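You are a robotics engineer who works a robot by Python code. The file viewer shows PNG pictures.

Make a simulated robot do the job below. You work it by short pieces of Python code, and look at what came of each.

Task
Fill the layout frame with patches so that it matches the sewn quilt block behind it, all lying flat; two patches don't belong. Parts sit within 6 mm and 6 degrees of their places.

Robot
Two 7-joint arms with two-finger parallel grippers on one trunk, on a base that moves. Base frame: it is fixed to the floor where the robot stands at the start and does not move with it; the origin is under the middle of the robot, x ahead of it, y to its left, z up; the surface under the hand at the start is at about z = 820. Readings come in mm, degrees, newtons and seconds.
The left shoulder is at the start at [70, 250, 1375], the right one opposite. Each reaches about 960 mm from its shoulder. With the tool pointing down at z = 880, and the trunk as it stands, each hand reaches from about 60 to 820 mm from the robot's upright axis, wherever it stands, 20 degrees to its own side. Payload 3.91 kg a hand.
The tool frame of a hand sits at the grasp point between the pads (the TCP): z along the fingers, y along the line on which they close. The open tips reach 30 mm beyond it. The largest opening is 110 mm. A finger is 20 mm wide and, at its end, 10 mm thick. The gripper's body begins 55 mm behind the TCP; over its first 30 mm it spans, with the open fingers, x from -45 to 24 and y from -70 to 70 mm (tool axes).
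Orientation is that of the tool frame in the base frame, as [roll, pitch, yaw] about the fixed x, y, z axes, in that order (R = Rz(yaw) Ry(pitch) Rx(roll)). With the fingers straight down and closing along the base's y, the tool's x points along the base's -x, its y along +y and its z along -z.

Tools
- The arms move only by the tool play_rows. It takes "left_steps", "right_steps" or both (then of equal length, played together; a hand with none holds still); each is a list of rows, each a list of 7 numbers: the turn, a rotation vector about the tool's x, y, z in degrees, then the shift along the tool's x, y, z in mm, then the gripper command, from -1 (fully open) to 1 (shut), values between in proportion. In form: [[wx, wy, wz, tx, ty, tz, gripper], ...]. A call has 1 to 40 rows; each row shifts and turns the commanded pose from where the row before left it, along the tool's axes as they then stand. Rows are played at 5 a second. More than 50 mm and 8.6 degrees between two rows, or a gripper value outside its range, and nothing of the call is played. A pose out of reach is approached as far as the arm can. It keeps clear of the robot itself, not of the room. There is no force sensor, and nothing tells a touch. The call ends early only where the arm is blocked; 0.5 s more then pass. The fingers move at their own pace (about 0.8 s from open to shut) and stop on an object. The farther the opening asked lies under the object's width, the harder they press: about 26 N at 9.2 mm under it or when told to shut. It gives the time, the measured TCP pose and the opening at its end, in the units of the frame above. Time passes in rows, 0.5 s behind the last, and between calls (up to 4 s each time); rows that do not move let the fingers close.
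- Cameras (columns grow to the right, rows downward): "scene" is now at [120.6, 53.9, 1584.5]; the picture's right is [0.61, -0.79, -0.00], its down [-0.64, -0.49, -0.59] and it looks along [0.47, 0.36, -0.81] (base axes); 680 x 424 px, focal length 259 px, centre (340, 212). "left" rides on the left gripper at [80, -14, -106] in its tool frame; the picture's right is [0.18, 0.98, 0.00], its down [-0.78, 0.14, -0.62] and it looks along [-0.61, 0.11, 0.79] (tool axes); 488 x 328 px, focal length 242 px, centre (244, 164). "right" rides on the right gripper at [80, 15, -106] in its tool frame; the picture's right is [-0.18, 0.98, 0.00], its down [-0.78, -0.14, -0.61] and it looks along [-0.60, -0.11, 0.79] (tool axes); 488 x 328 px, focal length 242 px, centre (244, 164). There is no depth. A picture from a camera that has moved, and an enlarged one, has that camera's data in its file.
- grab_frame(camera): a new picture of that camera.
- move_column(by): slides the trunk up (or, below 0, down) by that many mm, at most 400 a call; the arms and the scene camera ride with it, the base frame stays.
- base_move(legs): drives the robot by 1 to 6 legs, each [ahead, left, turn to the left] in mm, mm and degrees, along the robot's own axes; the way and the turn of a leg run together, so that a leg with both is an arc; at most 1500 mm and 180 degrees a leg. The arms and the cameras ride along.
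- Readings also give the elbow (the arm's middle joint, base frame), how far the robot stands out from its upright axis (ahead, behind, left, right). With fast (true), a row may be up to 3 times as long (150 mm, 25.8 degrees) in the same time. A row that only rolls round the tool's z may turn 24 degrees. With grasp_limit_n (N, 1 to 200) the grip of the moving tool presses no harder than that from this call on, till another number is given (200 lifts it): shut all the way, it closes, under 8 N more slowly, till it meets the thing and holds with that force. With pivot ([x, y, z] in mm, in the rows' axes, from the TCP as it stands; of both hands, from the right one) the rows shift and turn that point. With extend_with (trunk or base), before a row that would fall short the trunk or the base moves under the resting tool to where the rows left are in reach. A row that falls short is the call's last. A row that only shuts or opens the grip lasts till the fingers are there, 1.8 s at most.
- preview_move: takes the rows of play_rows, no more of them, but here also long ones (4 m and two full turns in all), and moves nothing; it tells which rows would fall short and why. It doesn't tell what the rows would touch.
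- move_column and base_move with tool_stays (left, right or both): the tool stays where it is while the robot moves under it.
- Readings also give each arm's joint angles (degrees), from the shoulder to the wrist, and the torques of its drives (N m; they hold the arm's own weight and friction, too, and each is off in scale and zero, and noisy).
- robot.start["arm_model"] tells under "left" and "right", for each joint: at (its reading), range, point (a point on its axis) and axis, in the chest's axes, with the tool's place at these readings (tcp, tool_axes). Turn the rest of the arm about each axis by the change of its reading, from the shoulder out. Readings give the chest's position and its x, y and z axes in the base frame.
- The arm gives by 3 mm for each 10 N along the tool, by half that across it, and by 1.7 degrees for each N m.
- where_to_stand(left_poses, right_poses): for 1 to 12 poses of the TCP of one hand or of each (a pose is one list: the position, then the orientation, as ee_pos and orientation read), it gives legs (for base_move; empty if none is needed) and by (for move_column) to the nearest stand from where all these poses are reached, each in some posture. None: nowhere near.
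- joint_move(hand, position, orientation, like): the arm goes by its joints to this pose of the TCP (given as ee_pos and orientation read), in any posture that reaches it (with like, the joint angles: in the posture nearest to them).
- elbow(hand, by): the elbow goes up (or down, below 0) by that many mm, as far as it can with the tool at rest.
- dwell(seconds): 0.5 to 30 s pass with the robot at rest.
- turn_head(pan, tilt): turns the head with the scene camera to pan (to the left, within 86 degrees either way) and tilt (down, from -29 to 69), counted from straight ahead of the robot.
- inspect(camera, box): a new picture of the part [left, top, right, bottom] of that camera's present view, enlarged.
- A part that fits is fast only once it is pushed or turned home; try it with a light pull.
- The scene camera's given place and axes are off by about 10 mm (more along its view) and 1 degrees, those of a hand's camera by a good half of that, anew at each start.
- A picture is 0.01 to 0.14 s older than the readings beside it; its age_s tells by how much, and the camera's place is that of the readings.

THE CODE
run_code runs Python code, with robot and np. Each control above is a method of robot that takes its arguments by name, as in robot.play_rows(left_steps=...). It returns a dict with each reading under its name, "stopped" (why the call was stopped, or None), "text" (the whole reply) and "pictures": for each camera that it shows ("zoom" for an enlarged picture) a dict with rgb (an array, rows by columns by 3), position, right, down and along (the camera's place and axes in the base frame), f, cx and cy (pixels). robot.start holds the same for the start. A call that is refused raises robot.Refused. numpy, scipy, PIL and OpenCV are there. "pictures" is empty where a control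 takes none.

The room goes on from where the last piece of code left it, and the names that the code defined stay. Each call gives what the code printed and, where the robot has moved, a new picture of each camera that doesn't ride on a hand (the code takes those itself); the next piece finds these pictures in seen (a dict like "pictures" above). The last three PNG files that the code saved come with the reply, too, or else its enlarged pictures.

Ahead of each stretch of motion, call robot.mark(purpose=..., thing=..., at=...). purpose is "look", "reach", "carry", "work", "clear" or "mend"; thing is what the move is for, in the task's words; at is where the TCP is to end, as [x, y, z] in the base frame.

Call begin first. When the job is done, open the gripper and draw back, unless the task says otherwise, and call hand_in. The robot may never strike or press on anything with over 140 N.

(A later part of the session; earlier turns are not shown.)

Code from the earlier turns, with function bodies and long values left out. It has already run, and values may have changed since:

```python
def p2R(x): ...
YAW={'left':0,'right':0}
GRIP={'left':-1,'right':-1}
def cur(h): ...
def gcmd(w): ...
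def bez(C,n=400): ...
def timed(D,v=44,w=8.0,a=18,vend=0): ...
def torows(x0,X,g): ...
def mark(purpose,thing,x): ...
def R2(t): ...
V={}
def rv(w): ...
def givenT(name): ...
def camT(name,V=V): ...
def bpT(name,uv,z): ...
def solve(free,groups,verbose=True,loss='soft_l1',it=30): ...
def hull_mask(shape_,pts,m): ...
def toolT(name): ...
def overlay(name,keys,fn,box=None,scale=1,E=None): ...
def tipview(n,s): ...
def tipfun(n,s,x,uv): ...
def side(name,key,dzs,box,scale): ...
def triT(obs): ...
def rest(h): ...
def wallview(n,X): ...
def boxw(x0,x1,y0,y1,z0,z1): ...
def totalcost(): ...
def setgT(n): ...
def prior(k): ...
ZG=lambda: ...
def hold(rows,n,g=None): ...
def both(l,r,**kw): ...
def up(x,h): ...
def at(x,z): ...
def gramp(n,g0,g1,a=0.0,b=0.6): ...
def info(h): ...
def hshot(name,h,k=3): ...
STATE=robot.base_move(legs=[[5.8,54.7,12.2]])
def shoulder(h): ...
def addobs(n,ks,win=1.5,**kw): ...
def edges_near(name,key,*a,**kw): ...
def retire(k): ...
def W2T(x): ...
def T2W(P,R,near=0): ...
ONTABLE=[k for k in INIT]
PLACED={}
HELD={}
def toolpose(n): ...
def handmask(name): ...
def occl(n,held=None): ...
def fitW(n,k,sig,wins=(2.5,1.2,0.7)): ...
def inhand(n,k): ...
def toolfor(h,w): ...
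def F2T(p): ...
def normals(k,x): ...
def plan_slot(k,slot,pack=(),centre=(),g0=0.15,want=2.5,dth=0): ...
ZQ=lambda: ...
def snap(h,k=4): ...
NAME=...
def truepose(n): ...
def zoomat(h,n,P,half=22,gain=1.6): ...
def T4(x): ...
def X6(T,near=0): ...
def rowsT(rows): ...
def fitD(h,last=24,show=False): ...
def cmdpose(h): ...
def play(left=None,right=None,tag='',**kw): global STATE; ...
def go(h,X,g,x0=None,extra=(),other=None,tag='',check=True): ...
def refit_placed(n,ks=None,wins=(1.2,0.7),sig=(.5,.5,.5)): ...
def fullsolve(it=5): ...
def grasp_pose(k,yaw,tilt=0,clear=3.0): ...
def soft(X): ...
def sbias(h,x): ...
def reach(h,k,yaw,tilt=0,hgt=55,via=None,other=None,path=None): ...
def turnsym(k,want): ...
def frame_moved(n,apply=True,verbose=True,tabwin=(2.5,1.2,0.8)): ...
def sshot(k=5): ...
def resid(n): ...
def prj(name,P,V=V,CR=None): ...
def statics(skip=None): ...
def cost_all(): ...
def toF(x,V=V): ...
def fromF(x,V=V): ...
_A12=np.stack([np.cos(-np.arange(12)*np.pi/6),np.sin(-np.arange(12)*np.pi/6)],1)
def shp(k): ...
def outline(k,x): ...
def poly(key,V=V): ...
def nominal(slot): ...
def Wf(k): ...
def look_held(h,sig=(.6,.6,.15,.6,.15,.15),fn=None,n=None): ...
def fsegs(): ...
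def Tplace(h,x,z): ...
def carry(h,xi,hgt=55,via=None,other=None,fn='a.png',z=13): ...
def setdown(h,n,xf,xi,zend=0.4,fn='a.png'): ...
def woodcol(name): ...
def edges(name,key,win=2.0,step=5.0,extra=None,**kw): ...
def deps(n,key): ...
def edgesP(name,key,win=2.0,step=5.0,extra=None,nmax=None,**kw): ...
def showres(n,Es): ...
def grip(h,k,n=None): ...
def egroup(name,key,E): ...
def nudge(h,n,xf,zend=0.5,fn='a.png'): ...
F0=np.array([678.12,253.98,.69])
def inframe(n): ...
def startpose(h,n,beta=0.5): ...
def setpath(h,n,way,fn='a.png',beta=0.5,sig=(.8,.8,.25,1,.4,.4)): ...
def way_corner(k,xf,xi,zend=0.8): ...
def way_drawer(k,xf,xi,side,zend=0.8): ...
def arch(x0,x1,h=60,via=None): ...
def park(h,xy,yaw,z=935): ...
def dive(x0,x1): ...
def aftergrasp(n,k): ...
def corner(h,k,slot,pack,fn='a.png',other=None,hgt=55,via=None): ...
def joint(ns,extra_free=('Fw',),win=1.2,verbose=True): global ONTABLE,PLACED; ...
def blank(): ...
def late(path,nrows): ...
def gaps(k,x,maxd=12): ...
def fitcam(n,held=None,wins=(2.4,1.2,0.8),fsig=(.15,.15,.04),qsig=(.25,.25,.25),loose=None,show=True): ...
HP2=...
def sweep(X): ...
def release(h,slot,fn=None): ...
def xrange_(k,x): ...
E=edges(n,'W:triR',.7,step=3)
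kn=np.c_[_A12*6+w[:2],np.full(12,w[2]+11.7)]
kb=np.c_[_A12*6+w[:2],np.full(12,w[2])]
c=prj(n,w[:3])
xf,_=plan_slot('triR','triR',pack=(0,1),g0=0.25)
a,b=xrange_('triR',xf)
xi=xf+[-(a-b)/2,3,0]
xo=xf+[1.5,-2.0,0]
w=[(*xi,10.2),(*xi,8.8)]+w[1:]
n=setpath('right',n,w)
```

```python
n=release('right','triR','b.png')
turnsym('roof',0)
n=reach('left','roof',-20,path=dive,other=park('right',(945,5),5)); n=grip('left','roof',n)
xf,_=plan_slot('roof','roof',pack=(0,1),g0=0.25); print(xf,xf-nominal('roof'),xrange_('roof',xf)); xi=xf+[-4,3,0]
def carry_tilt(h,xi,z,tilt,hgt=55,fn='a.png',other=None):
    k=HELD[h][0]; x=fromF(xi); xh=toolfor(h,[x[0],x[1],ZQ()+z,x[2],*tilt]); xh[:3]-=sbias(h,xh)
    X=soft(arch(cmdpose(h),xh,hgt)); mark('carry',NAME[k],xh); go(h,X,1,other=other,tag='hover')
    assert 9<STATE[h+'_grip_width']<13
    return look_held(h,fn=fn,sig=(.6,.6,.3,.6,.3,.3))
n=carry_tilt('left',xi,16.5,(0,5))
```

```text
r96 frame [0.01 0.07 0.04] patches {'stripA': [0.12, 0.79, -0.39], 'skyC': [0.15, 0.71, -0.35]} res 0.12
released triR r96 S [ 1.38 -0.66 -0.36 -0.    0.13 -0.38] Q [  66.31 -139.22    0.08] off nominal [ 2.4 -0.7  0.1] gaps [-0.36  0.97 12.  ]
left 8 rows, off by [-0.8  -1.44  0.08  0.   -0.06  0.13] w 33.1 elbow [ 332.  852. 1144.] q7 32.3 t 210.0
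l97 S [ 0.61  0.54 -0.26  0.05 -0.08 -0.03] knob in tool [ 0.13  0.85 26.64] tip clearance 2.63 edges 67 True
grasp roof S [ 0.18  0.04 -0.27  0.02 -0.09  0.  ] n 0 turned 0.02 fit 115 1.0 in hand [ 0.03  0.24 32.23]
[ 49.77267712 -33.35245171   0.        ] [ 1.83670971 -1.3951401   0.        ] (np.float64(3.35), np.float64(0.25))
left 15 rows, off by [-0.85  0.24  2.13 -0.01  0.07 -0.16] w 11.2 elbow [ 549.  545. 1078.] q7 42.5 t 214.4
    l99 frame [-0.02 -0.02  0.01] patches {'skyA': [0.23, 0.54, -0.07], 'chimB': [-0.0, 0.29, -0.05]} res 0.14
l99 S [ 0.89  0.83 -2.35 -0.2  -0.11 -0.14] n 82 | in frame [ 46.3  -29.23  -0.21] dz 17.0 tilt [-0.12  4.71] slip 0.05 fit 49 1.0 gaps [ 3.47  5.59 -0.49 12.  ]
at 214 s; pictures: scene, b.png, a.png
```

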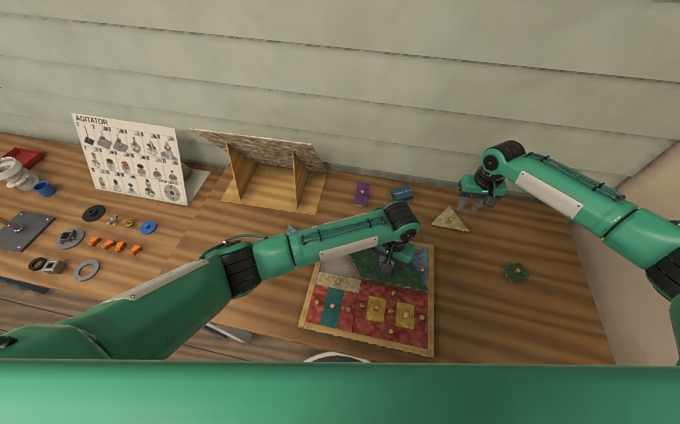

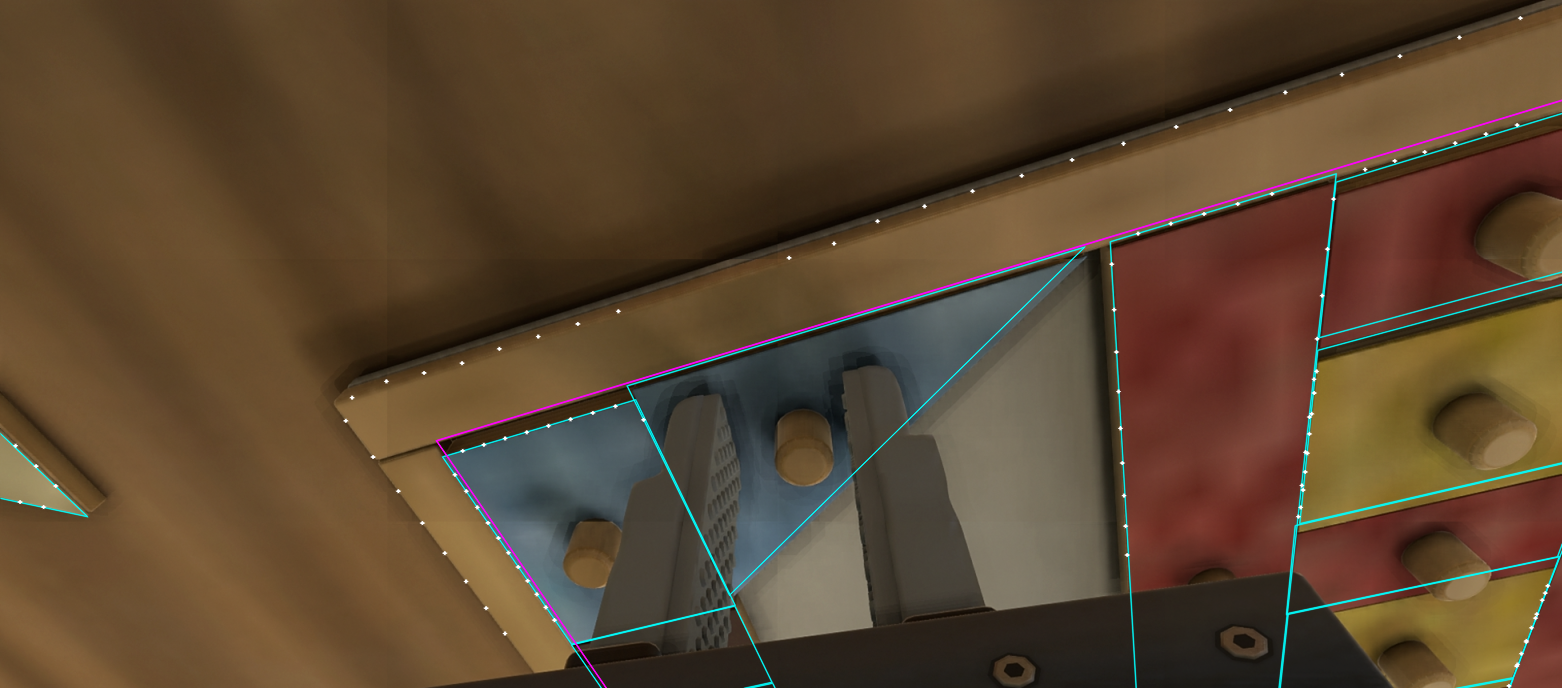

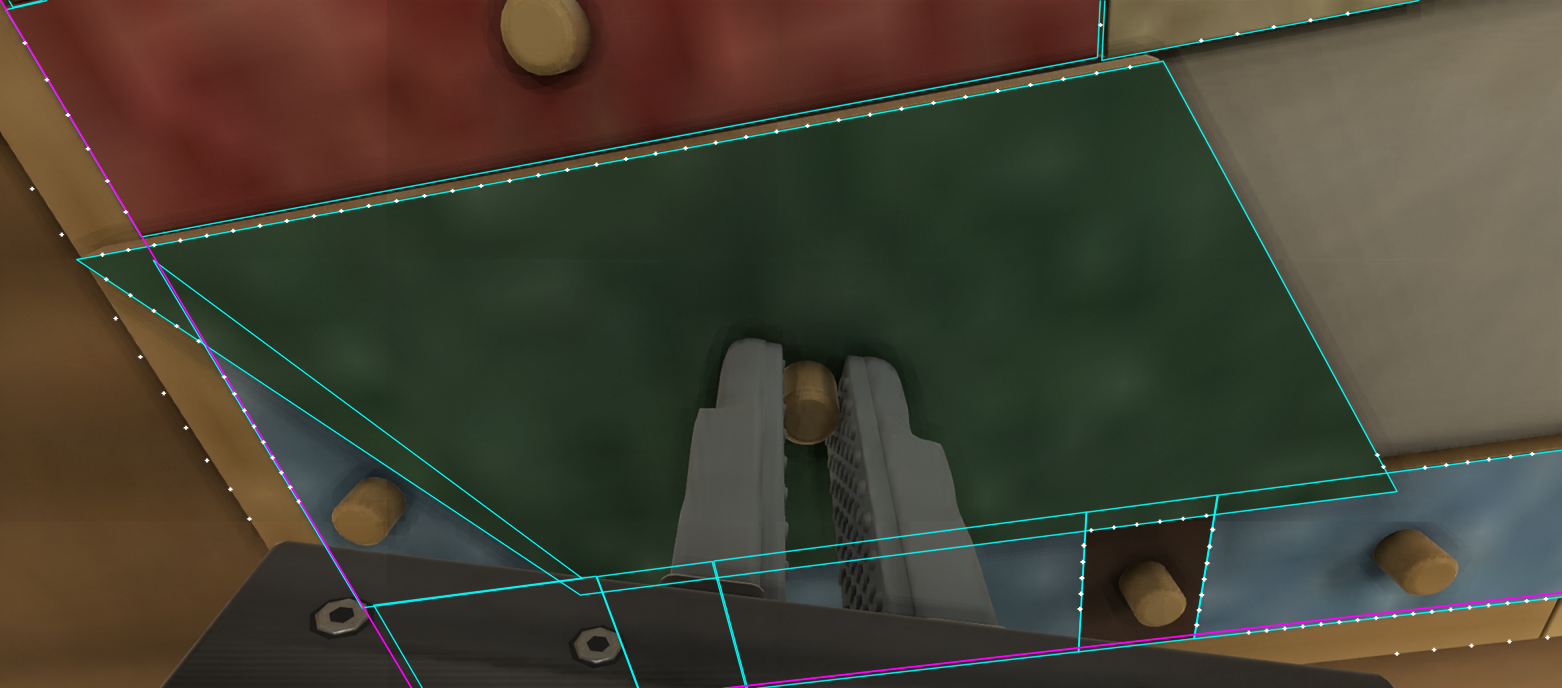

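```python
V['Q:stripA']-=np.array([0.12,0.79,-0.39]); V['Q:skyC']-=np.array([0.15,0.71,-0.35]); V['Q:skyA']-=np.array([0.23,0.54,-0.07]); V['Q:chimB']-=np.array([0,.29,-.05])
_fit2=fitcam
def fitcam(n,held=None,**kw):
    # coarse search over the camera's shift first: count the edges that agree
    V['F']=F0.copy(); ex=occl(n,held); tcp=toolpose(n)[0]
    if np.abs(tcp[:2]-F0[:2]).max()<165:
        best=None; S0_=V['S:'+n].copy()
        for d in[(0,0),(2.2,0),(-2.2,0),(0,2.2),(0,-2.2)]:
            V['S:'+n]=S0_+[*d,0,0,0,0]
            for w in(2.2,1.0):
                Es={k:edges(n,k,w,extra=ex,step=8) for k in statics(held) if k!='Fout'}; Es={k:E for k,E in Es.items() if len(E)>=3}
                solve(['S:'+n],[egroup(n,k,E) for k,E in Es.items()],verbose=False,it=5)
            sc=sum(np.exp(-(egroup(n,k,E)[0].mm(V)/.35)**2).sum() for k,E in Es.items())
            if best is None or sc>best[0]+1: best=(sc,V['S:'+n].copy())
        V['S:'+n]=best[1]; kw.setdefault('wins',(1.5,1.2,.8))
    return _fit2(n,held,**kw)
HK=HELD.pop('left'); ONTABLE.append('roof'); V['S:r96'][:]=0
Es,_=fitcam('r96',loose='triR'); print(V['S:r96'].round(2),V['Q:triR'].round(2),gaps('triR',V['Q:triR']).round(2))
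overlay('r96',[q for q in statics() if q[0]!='F']+fsegs(),'b.png',[0,0,1952,860],0.8,list(Es.values()))
HELD['left']=HK; ONTABLE.remove('roof'); V['S:l99'][:]=0
n=look_held('left',n='l99',fn='a.png',sig=(.6,.6,.4,.6,.3,.3))
for k in('stripA','lintel','skyA','chimB','skyB','chimA','skyC','triR'): print(k,V['Q:'+k].round(2))
```

```text
[ 1.63 -1.91 -0.73 -0.08  0.03  0.07] [  66.3  -139.05    0.24] [-0.47  0.96 12.  ]
    l99 frame [-0.04 -0.   -0.  ] patches {'skyA': [0.06, 0.61, -0.07], 'chimB': [0.0, 0.33, -0.04]} res 0.13
l99 S [ 1.45  0.09 -1.78 -0.06  0.13 -0.01] n 86 | in frame [ 46.27 -29.47  -0.06] dz 17.3 tilt [0.   4.94] slip 0.01 fit 49 1.0 gaps [ 3.65  5.14 -0.64 12.  ]
stripA [-21.15 -65.1    0.36]
lintel [-20.38  95.73   0.05]
skyA [121.42 113.24  -0.02]
chimB [121.51  49.68   0.06]
skyB [121.51 -13.62   0.02]
chimA [121.59 -77.39   0.01]
skyC [ 121.16 -125.67    0.28]
triR [  66.3  -139.05    0.24]
at 214 s; pictures: b.png, a.png
```

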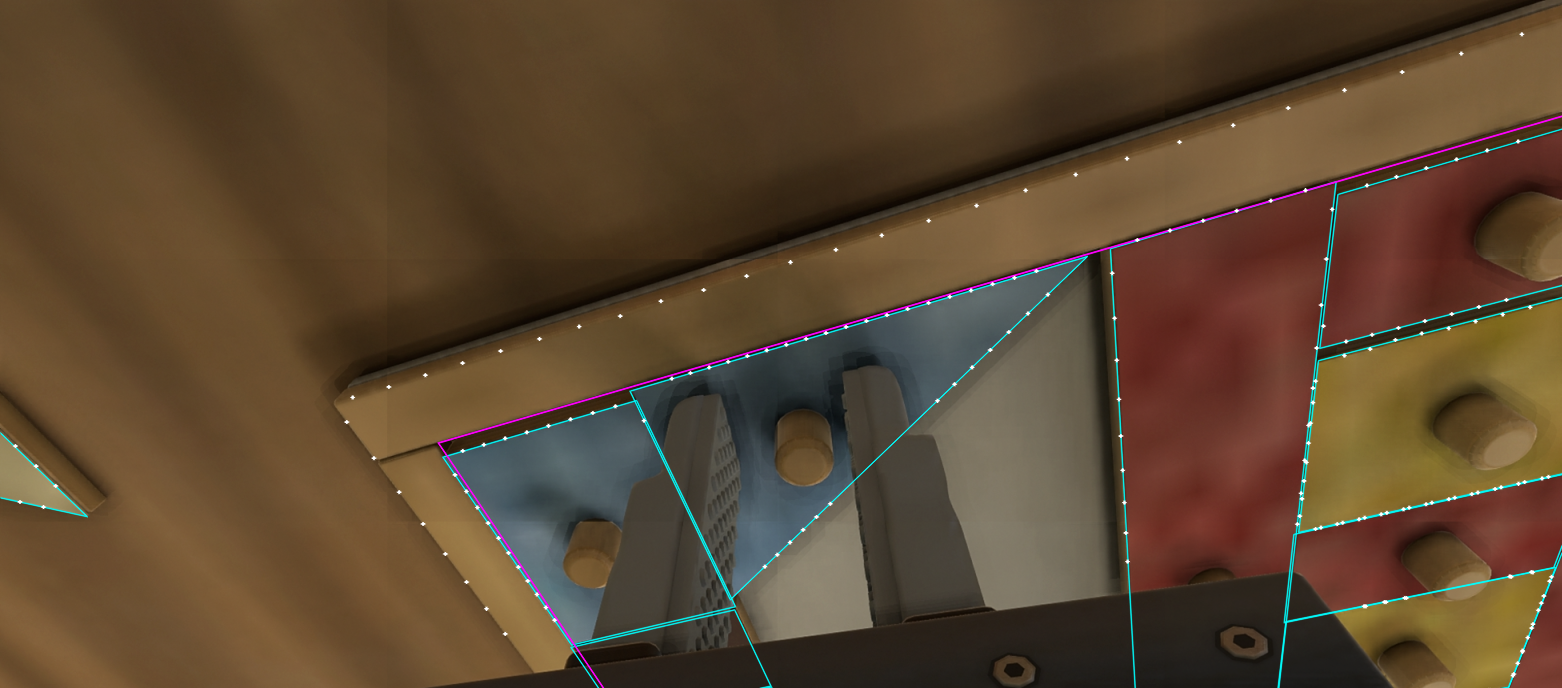

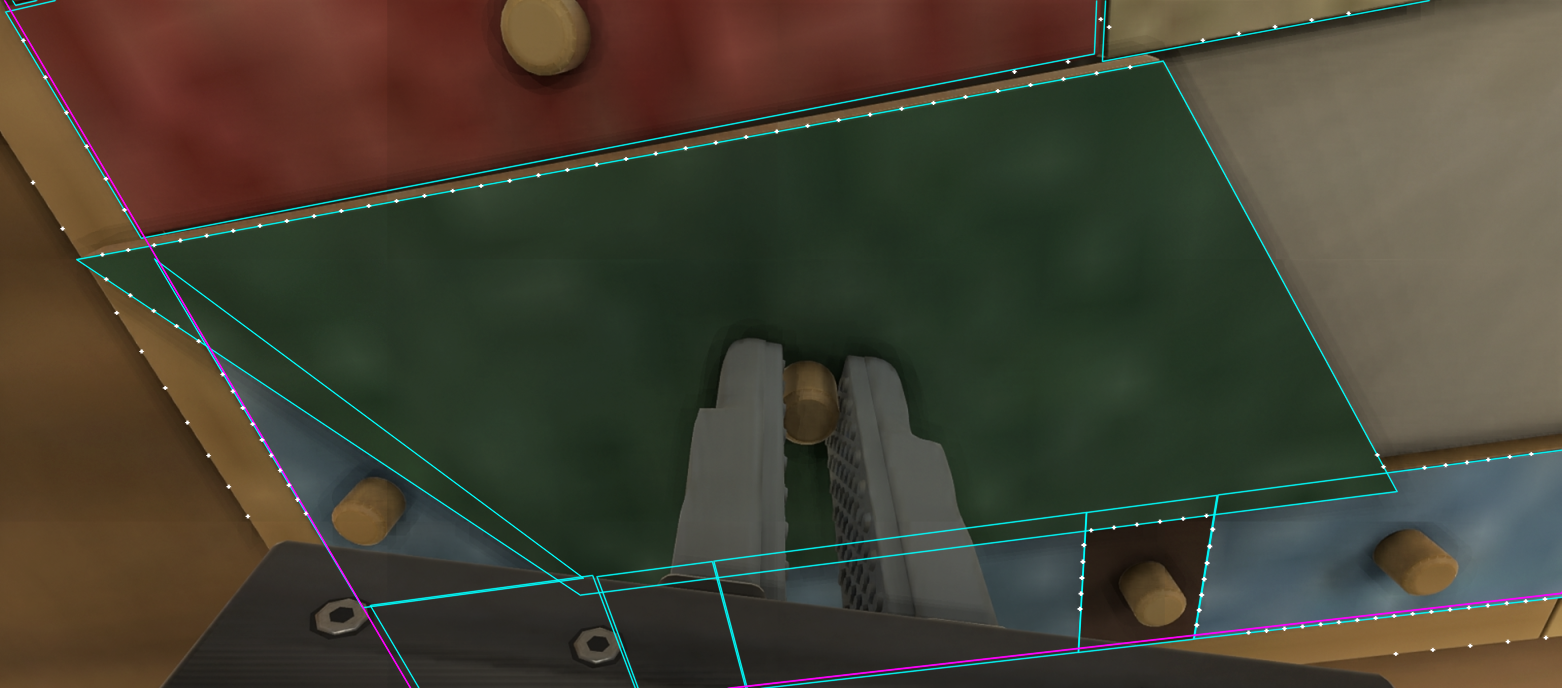

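```python
V['Q:stripA']=np.array([-20.65,-65.0,0.05]); V['Q:skyC'][[0,2]]=[121.45,0.0]; V['Q:triR'][0]=66.0
n=look_held('left',n='l99',sig=(.6,.6,.3,.6,.3,.3))
xf,_=plan_slot('roof','roof',pack=(0,1),g0=0.25); xi=xf+[-3.8,3.2,0]; xo=xf+[1.7,-1.6,0]; print(xf)
def lerp(a,b,t): return a+(b-a)*t
w=[(*xi,13.5,0,5),(*xi,9.5,0,5),(*lerp(xi,xo,.1),7.2,0,5),(*lerp(xi,xo,.6),6.8,0,5),(*xo,6.7,0,5),(*xo,5.6,0,4),(*xo,3.8,0,2.5),(*xo,2.0,0,1),(*xo,0.7,0,0)]
n=setpath('left',n,w,sig=(.8,.8,.3,1,.8,.8)); print(xrange_('roof',Wf('roof')),(poly('W:roof')[:,2]-ZQ()).round(1))
```

```text
l99 S [ 1.58  0.25 -1.97 -0.1   0.05  0.03] n 91 | in frame [ 46.64 -29.36  -0.02] dz 17.21 tilt [-0.05  4.84] slip 0.01 fit 49 1.0 gaps [ 3.48  4.86 -0.22 12.  ]
[ 49.89733498 -32.72839477   0.        ]
   lag at hover [ 0.63  0.81  0.75  0.03 -0.02 -0.09]
left 9 rows, off by [-1.4   0.68  2.9   0.09 -0.05  0.72] w 11.3 elbow [ 541.  541. 1073.] q7 43.4 t 216.5
l100 S [ 0.82  0.51 -0.7   0.11  0.01 -0.06] n 95 | in frame [ 50.4  -32.92   0.01] dz 2.82 tilt [-0.75  1.95] slip 1.23 fit 50 1.0 gaps [-0.25 -0.19  3.59 12.  ]
   aimed at [ 51.6  -34.33   0.     0.7    0.     0.  ]
(np.float64(3.59), np.float64(-0.3)) [-0.4  2.   6.1  3.6]
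at 217 s; pictures: scene, a.png
```

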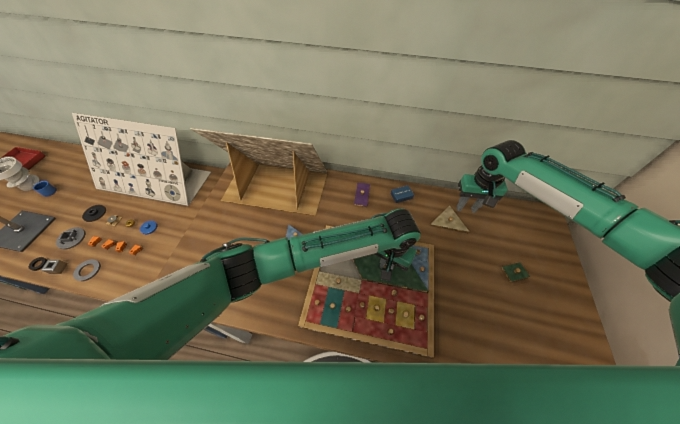

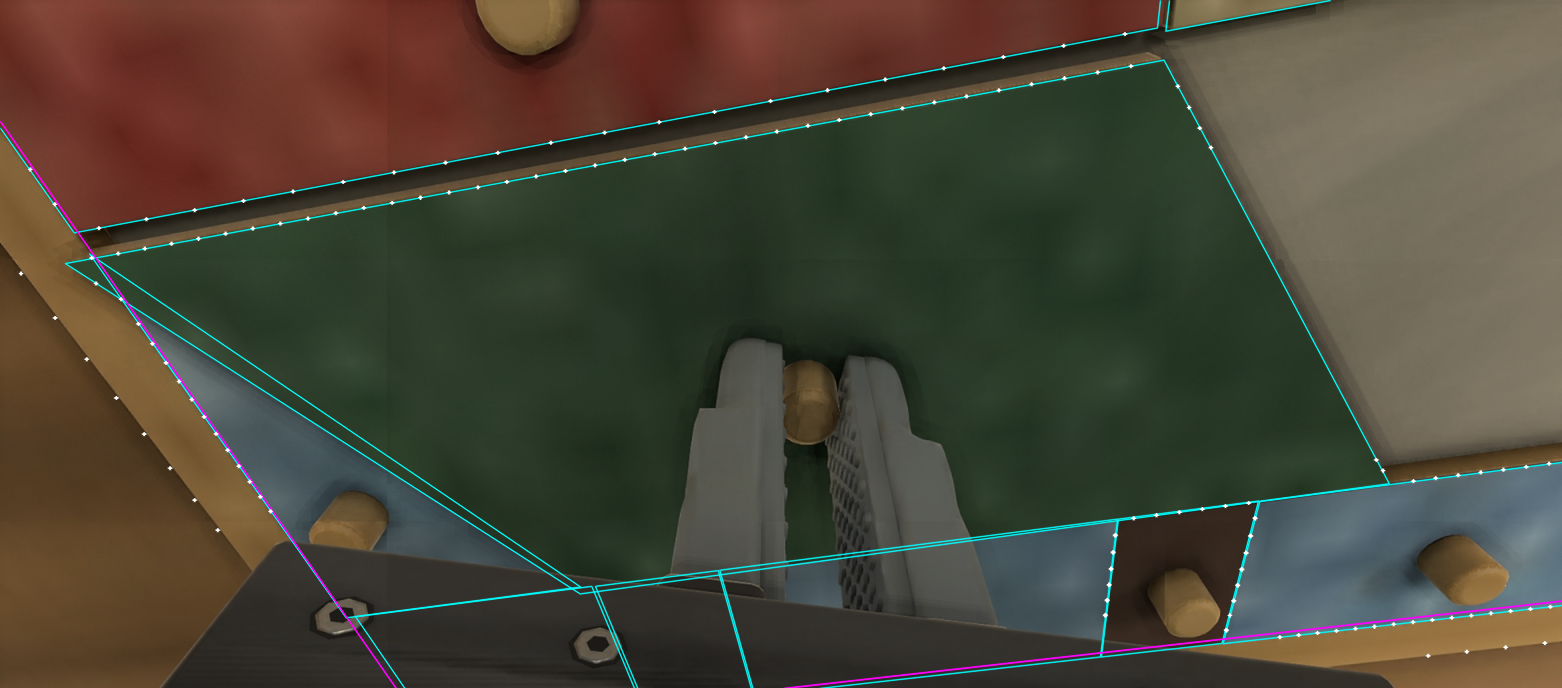

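```python
x0=cmdpose('left'); x1=x0.copy(); x1[:2]+=R2(V['F'][2])@[-0.4,3.2]; x1[2]-=0.3
X=np.array([lerp(x0,x1,.6),x1]); mark('mend',NAME['roof'],x1); go('left',X,1,x0=x0,tag='set')
n=look_held('left',sig=(.8,.8,.4,1,1,1),fn='a.png'); print(xrange_('roof',Wf('roof')),(poly('W:roof')[:,2]-ZQ()).round(1))
```

```text
left 2 rows, off by [-0.74 -0.5   0.88 -0.09  0.01  0.22] w 11.3 elbow [ 542.  546. 1071.] q7 43.6 t 217.4
l101 S [ 0.87 -0.22 -0.36  0.02 -0.01  0.07] n 89 | in frame [ 50.38 -31.54   0.02] dz 1.07 tilt [-0.19  1.19] slip 0.58 fit 56 1.0 gaps [-0.22  0.97  3.59 12.  ]
(np.float64(3.34), np.float64(-0.29)) [-0.3  0.3  2.5  1.9]
at 217 s; pictures: scene, a.png
```

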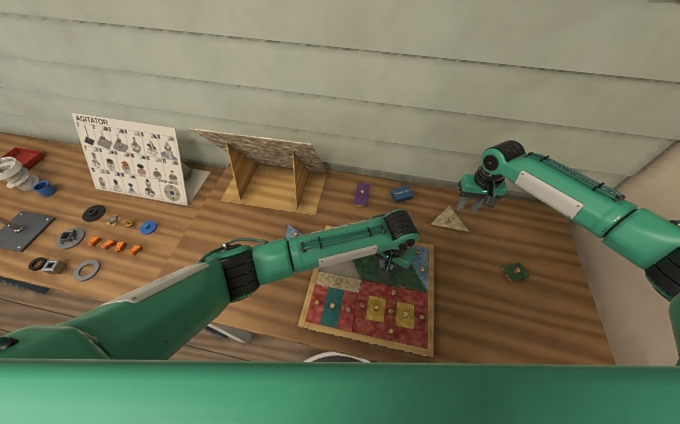

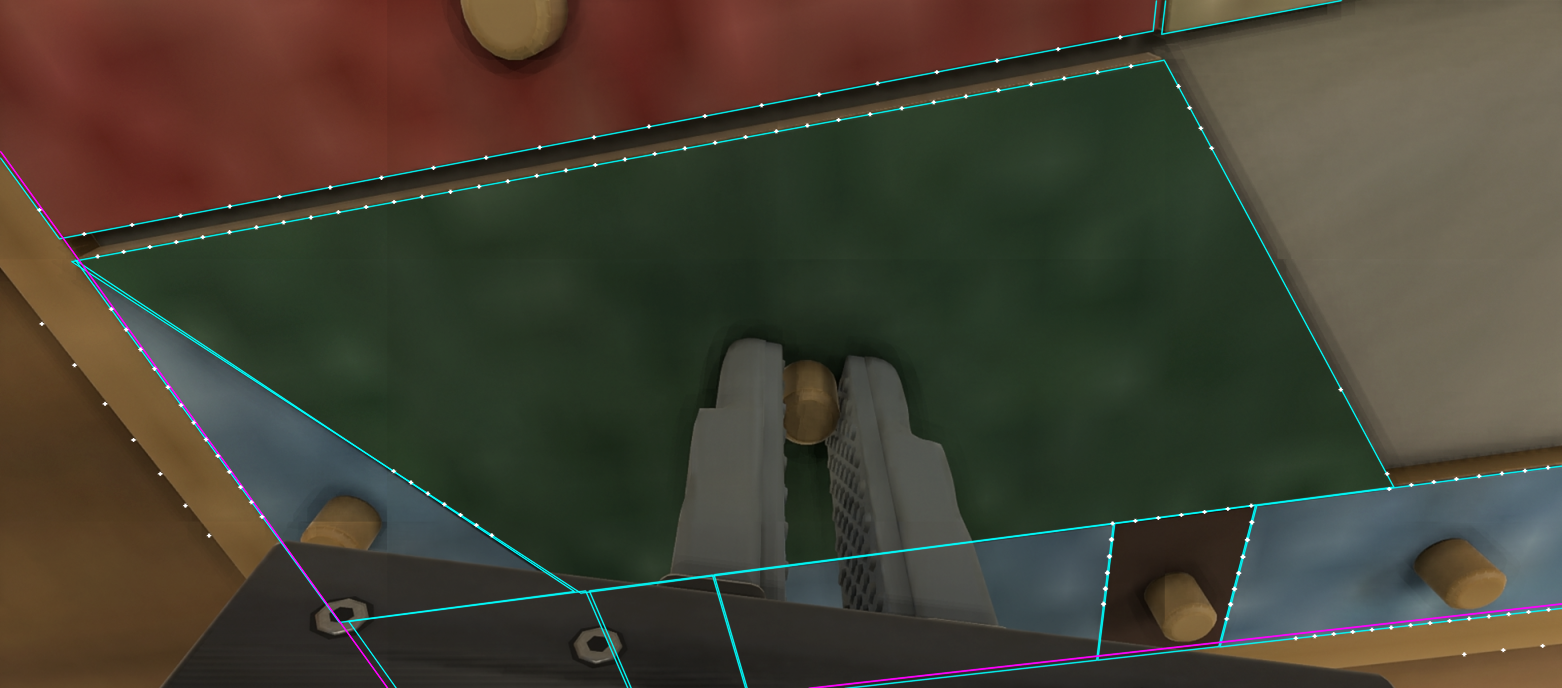

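```python
x0=cmdpose('left'); x1=x0.copy(); x1[:2]+=R2(V['F'][2])@[0,-3.4]; x1[2]+=0.3
X=np.array([lerp(x0,x1,.6),x1]); mark('carry',NAME['roof'],x1); go('left',X,1,x0=x0,tag='set')
n=look_held('left',sig=(.8,.8,.4,1,1,1)); print(xrange_('roof',Wf('roof')),(poly('W:roof')[:,2]-ZQ()).round(1))
assert (poly('W:roof')[:,2]-ZQ()).max()<4.5
n=release('left','roof','b.png')
xg=grasp_pose('triL',25); Xs=arch(cmdpose('left'),xg,50); H_=np.vstack([x[:3]+(HP2*[1,-1,1])@p2R(x).T for x in Xs]); print('max X',H_[:,0].max())
assert H_[:,0].max()<860
n=reach('left','triL',25,hgt=50); n=grip('left','triL',n)
xf,_=plan_slot('triL','triL',pack=(0,2),g0=0.25); a,b=xrange_('triL',xf); print(xf,a,b,gaps('triL',xf)); print('tip to tip',outline('triL',xf)[1].round(1),outline('roof',V['Q:roof'])[0].round(1))
```

```text
left 2 rows, off by [-1.01  1.17 -0.22  0.02  0.27  0.34] w 11.2 elbow [ 543.  544. 1074.] q7 43.6 t 217.9
l102 S [ 1.12  0.9  -0.55 -0.01 -0.03  0.04] n 88 | in frame [ 50.26 -32.34   0.06] dz 0.31 tilt [0.05 0.25] slip 1.05 fit 70 1.0 gaps [-0.1   0.38  3.57 12.  ]
(np.float64(3.57), np.float64(-0.22)) [0.2 0.  0.4 0.6]
    l103 frame [-0.   -0.02 -0.  ] patches {'chimB': [0.42, -0.06, 0.0], 'skyB': [0.47, -0.02, 0.05], 'triR': [0.54, -0.02, -0.21]} res 0.11
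released roof l103 S [ 0.03  0.74 -0.18  0.05 -0.12  0.06] Q [ 50.13 -32.46   0.04] off nominal [ 2.2 -0.5  0. ] gaps [ 0.07  0.83  3.4  12.  ]
max X 843.9900813884276
left 13 rows, off by [-0.3   0.93 -0.83  0.1   0.04 -0.09] w 34.4 elbow [ 467.  724. 1076.] q7 60.7 t 221.4
l104 S [ 0.76 -1.67  0.31 -0.09 -0.09 -0.13] knob in tool [ 0.12  1.3  26.44] tip clearance 2.41 edges 34 True
grasp triL S [-0.01 -0.51  0.45 -0.01 -0.02 -0.02] n 0 turned 0.12 fit 45 1.0 in hand [-0.46  0.06 32.78]
[ 65.72976821 139.27523202   0.        ] 5.09 0.25 [ 0.25 12.    0.25]
tip to tip [97.4 97.2] [97.7 94.9]
at 222 s; pictures: scene, b.png
```

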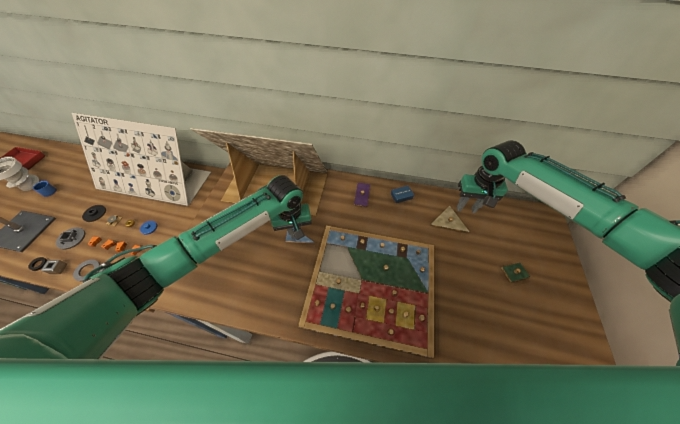

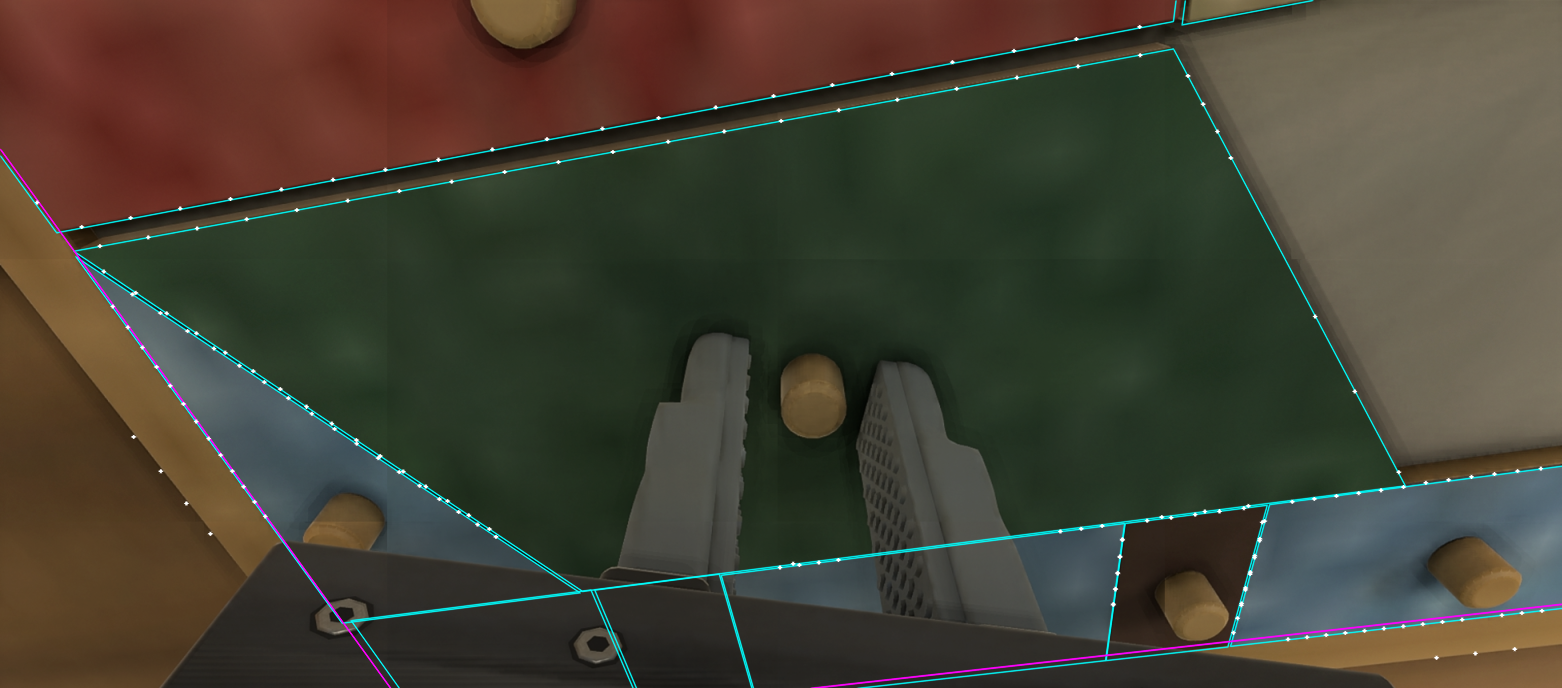

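```python
xi=xf+[-2.0,-2.0,0]
n=carry('left',xi,hgt=48,z=12); print(xi,xrange_('triL',Wf('triL')))
```

```text
left 18 rows, off by [ 0.16 -0.49  1.07  0.05  0.06  0.2 ] w 11.0 elbow [ 532.  700. 1118.] q7 -14.7 t 226.1
    l106 frame [-0.03 -0.04 -0.01] patches {'skyA': [0.04, -0.97, -0.19]} res 0.13
l106 S [ 1.02  0.05 -1.13 -0.05 -0.08 -0.01] n 201 | in frame [ 64.63 137.04   0.09] dz 12.22 tilt [0.01 0.13] slip 0.05 fit 34 1.0 gaps [ 1.57 12.    2.43]
[ 63.72976821 137.27523202   0.        ] (np.float64(2.41), np.float64(1.57))
at 226 s; pictures: scene, a.png
```

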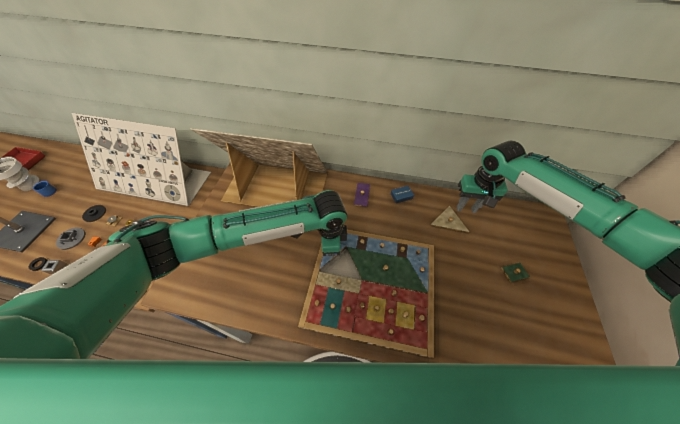

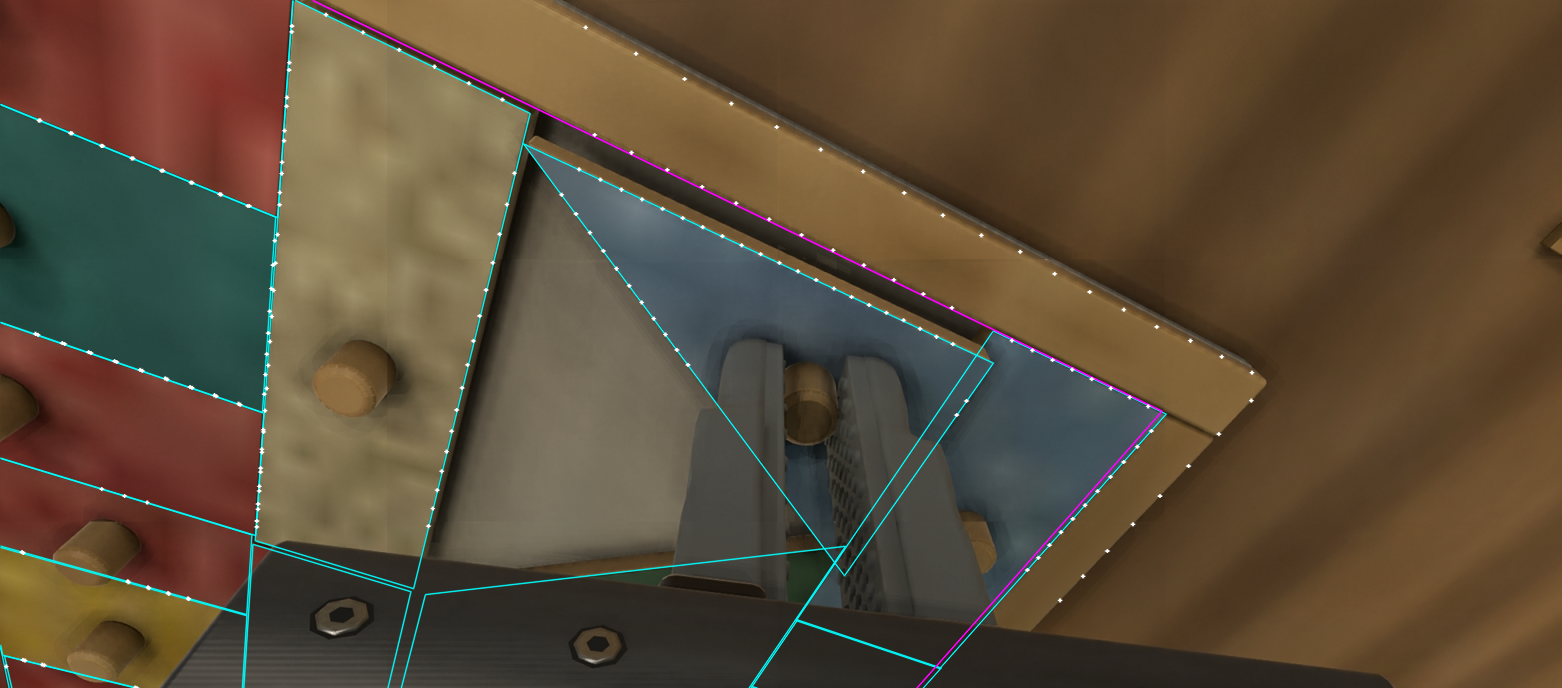

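```python
xf,_=plan_slot('triL','triL',pack=(0,2),g0=0.25); xi=xf+[-1.9,-1.8,0]; xo=xf+[1.5,1.6,0]; print(xi)
w=way_corner('triL',xo,xi); w=[(*xi,10.2),(*xi,8.6)]+w[1:]
n=setpath('left',n,w,sig=(.8,.8,.3,1,.8,.8)); print(xrange_('triL',Wf('triL')),(poly('W:triL')[:,2]-ZQ()).round(1))
```

```text
[ 64.02050208 137.47523202   0.        ]
   lag at hover [ 0.87 -0.32  0.34  0.04  0.01  0.12]
left 7 rows, off by [-3.3  -1.22 -0.75 -0.   -0.1   0.06] w 11.0 elbow [ 532.  697. 1113.] q7 -15.8 t 227.9
l107 S [ 1.92 -0.15  0.44 -0.   -0.04  0.08] n 153 | in frame [ 66.25 139.3    0.02] dz 0.32 tilt [-0.1   0.28] slip 0.26 fit 34 1.0 gaps [-0.03 12.    0.22]
   aimed at [ 67.42 140.88   0.     0.8 ]
(np.float64(5.74), np.float64(-0.03)) [0.1 0.2 0.6]
at 228 s; pictures: scene, a.png
```

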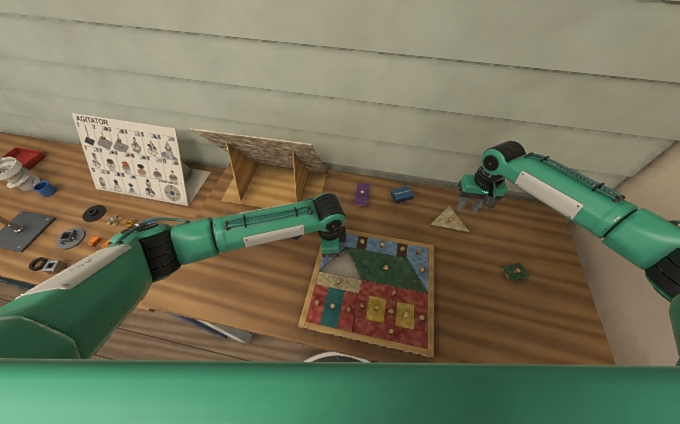

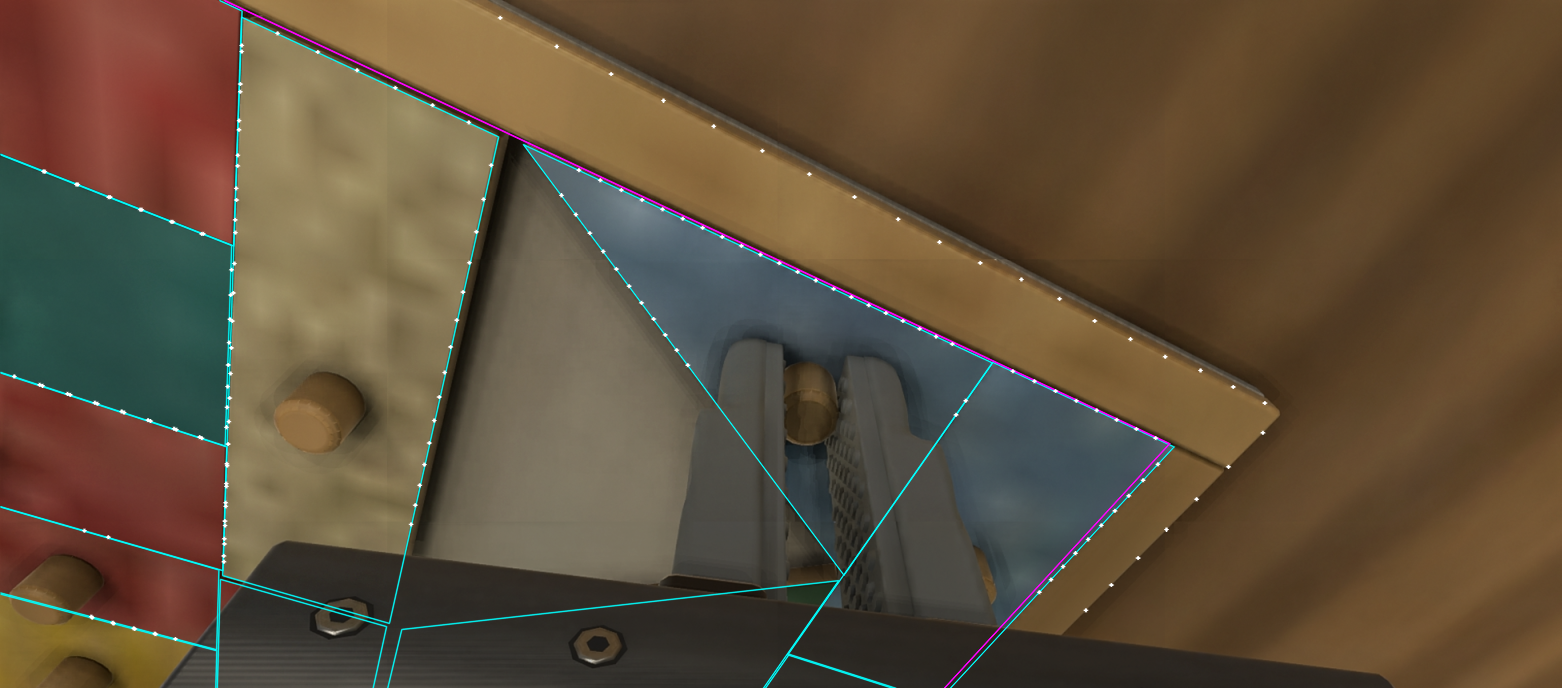

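```python
n=release('left','triL')
x0=cmdpose('left'); x1=np.array([590,690,1010,-30,0,0.]); Xp=timed(bez([x0,at(x0,950),at(x0,960),x1]),a=14); YAW['left']=-30
rowsL=torows(x0,Xp,gramp(len(Xp),GRIP['left'],-1,0.3,0.8))
n=reach('right','gable',5,path=late(dive,4),other=rowsL); n=grip('right','gable',n)
def best_gable():
    x=nominal('gable'); g=gaps('gable',x); N=normals('gable',x)
    s=np.linalg.solve(np.c_[N,np.ones(3)],g); x[:2]+=s[:2]; return x
xf=best_gable(); print(xf,xf-nominal('gable'),gaps('gable',xf),outline('gable',xf).round(1))
n=carry('right',xf,z=12,hgt=50)
```

```text
l108 frame [-0.04  0.   -0.  ] patches {'skyA': [0.37, 0.0, -0.0]} res 0.04
released triL l108 S [ 1.54 -0.12 -0.92 -0.15  0.06  0.18] Q [ 66.24 139.31   0.  ] off nominal [2.3 0.8 0. ] gaps [ 0.35 12.    0.21]
right 11 rows, off by [-0.67  0.61  0.72  0.1   0.13 -0.29] w 34.2 elbow [ 656. -172. 1172.] q7 32.3 t 232.1
r109 S [-0.42  0.64  0.79  0.03  0.03  0.05] knob in tool [-0.98 -1.88 28.55] tip clearance 4.5 edges 44 True
grasp gable S [-0.11  0.03  0.27 -0.01  0.    0.  ] n 0 turned -0.37 fit 68 1.0 in hand [-1.01 -0.07 32.28]
[32.73181957 96.12806118  0.        ] [0.77450797 0.25612637 0.        ] [1.89863784 1.89938495 1.89920056] [[ 96.1  96.1]
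 [  1.1  32.7]
 [  1.1 159.5]]
right 15 rows, off by [ 0.54 -0.94  0.41  0.15 -0.17 -0.23] w 10.7 elbow [ 659.  -20. 1092.] q7 77.9 t 236.7
    r111 frame [-0.02 -0.03 -0.  ] patches {'stripA': [-0.15, 0.49, -0.02], 'triL': [-0.38, 0.2, 0.07]} res 0.07
r111 S [ 0.73  1.02 -0.74  0.06  0.    0.1 ] n 215 | in frame [33.88 96.44  0.18] dz 11.85 tilt [-0.1  -0.24] slip 0.08 fit 50 1.0 gaps [1.39 2.98 0.86]
at 237 s; pictures: scene, a.png
```

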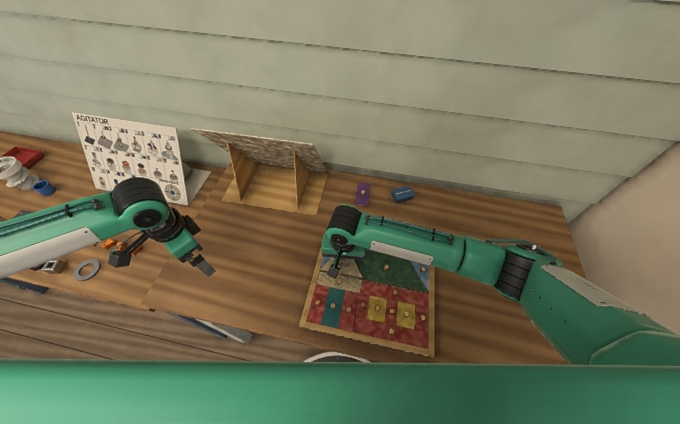

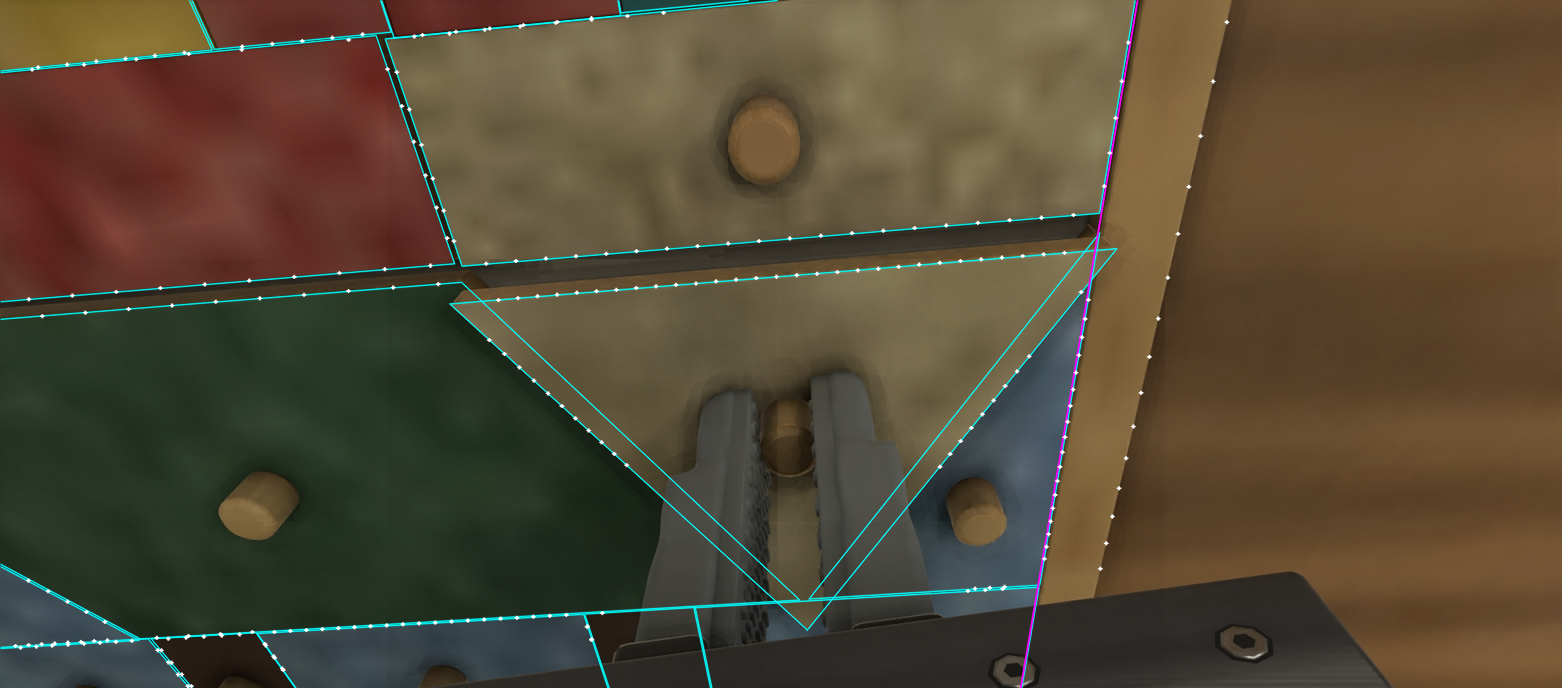

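```python
print(n, GRIP)
xf=best_gable(); print(xf)
```

```text
r111 {'left': -1.0, 'right': 1.0}
[32.7323458  96.02304481  0.        ]
at 237 s; pictures: none, as the robot has not moved
```

```python
xf=best_gable(); xf[1]-=0.4
w=[(*xf,10.2),(*xf,8.6),(*xf,7),(*xf,4),(*xf,1.8),(*xf,0.6)]
n=setpath('right',n,w,sig=(.8,.8,.3,1,.8,.8)); print((poly('W:gable')[:,2]-ZQ()).round(1))
```

```text
lag at hover [ 1.08  0.41 -0.1   0.24 -0.1  -0.22]
right 6 rows, off by [ 0.29 -0.08  0.49  0.07 -0.16 -0.24] w 10.9 elbow [ 651.  -16. 1086.] q7 77.4 t 238.2
r112 S [ 0.27 -0.84 -0.6   0.05  0.02  0.13] n 181 | in frame [33.45 94.91  0.21] dz 0.4 tilt [-0.05 -0.23] slip 0.09 fit 53 1.0 gaps [0.29 2.46 2.56]
   aimed at [32.73 95.62  0.    0.6 ]
[0.6 0.3 0.2]
at 238 s; pictures: scene, a.png
```

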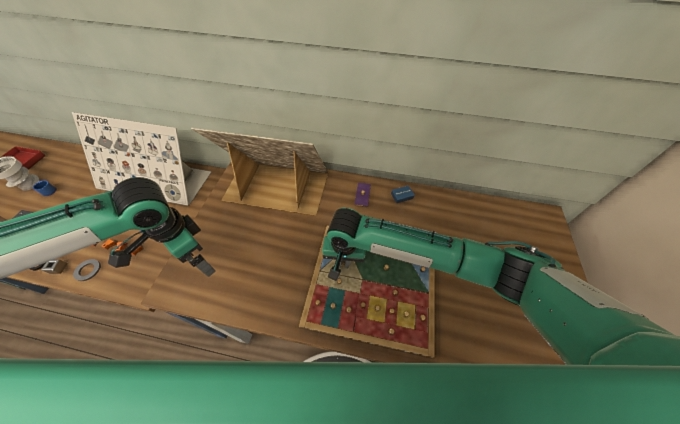

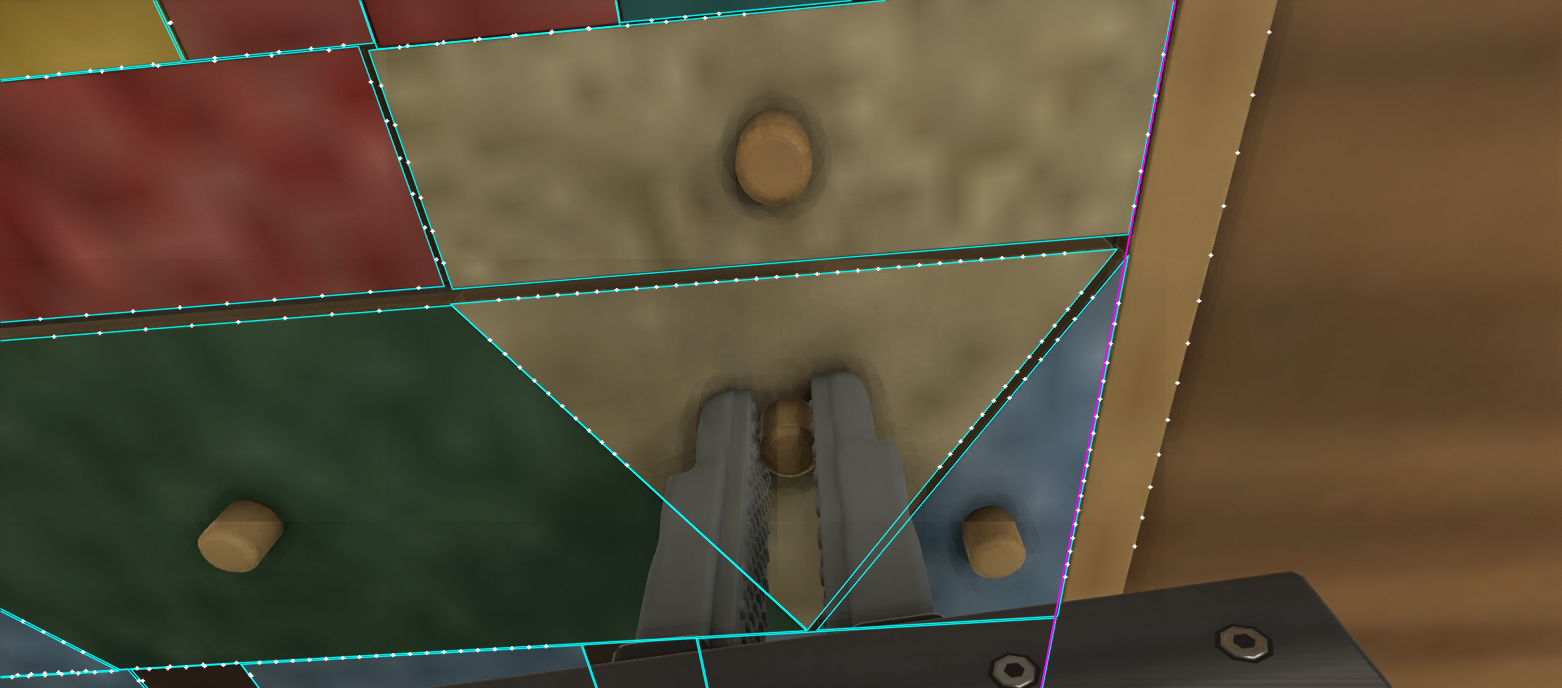

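```python
n=release('right','gable','b.png')
print(cur('right').round(1), cmdpose('right').round(1))
```

```text
r113 frame [-0.    0.02 -0.02] patches {'gable': [-0.42, 0.18, -0.07]} res 0.08
released gable r113 S [ 0.04 -0.83 -1.03  0.11 -0.    0.2 ] Q [33.03 95.09  0.14] off nominal [ 1.1 -0.8  0.1] gaps [0.86 2.17 2.92]
[708.7 349.6 864.    6.8  -0.2  -0.3] [707.9 349.7 863.6   6.7   0.1  -0.1]
at 239 s; pictures: scene, b.png
```

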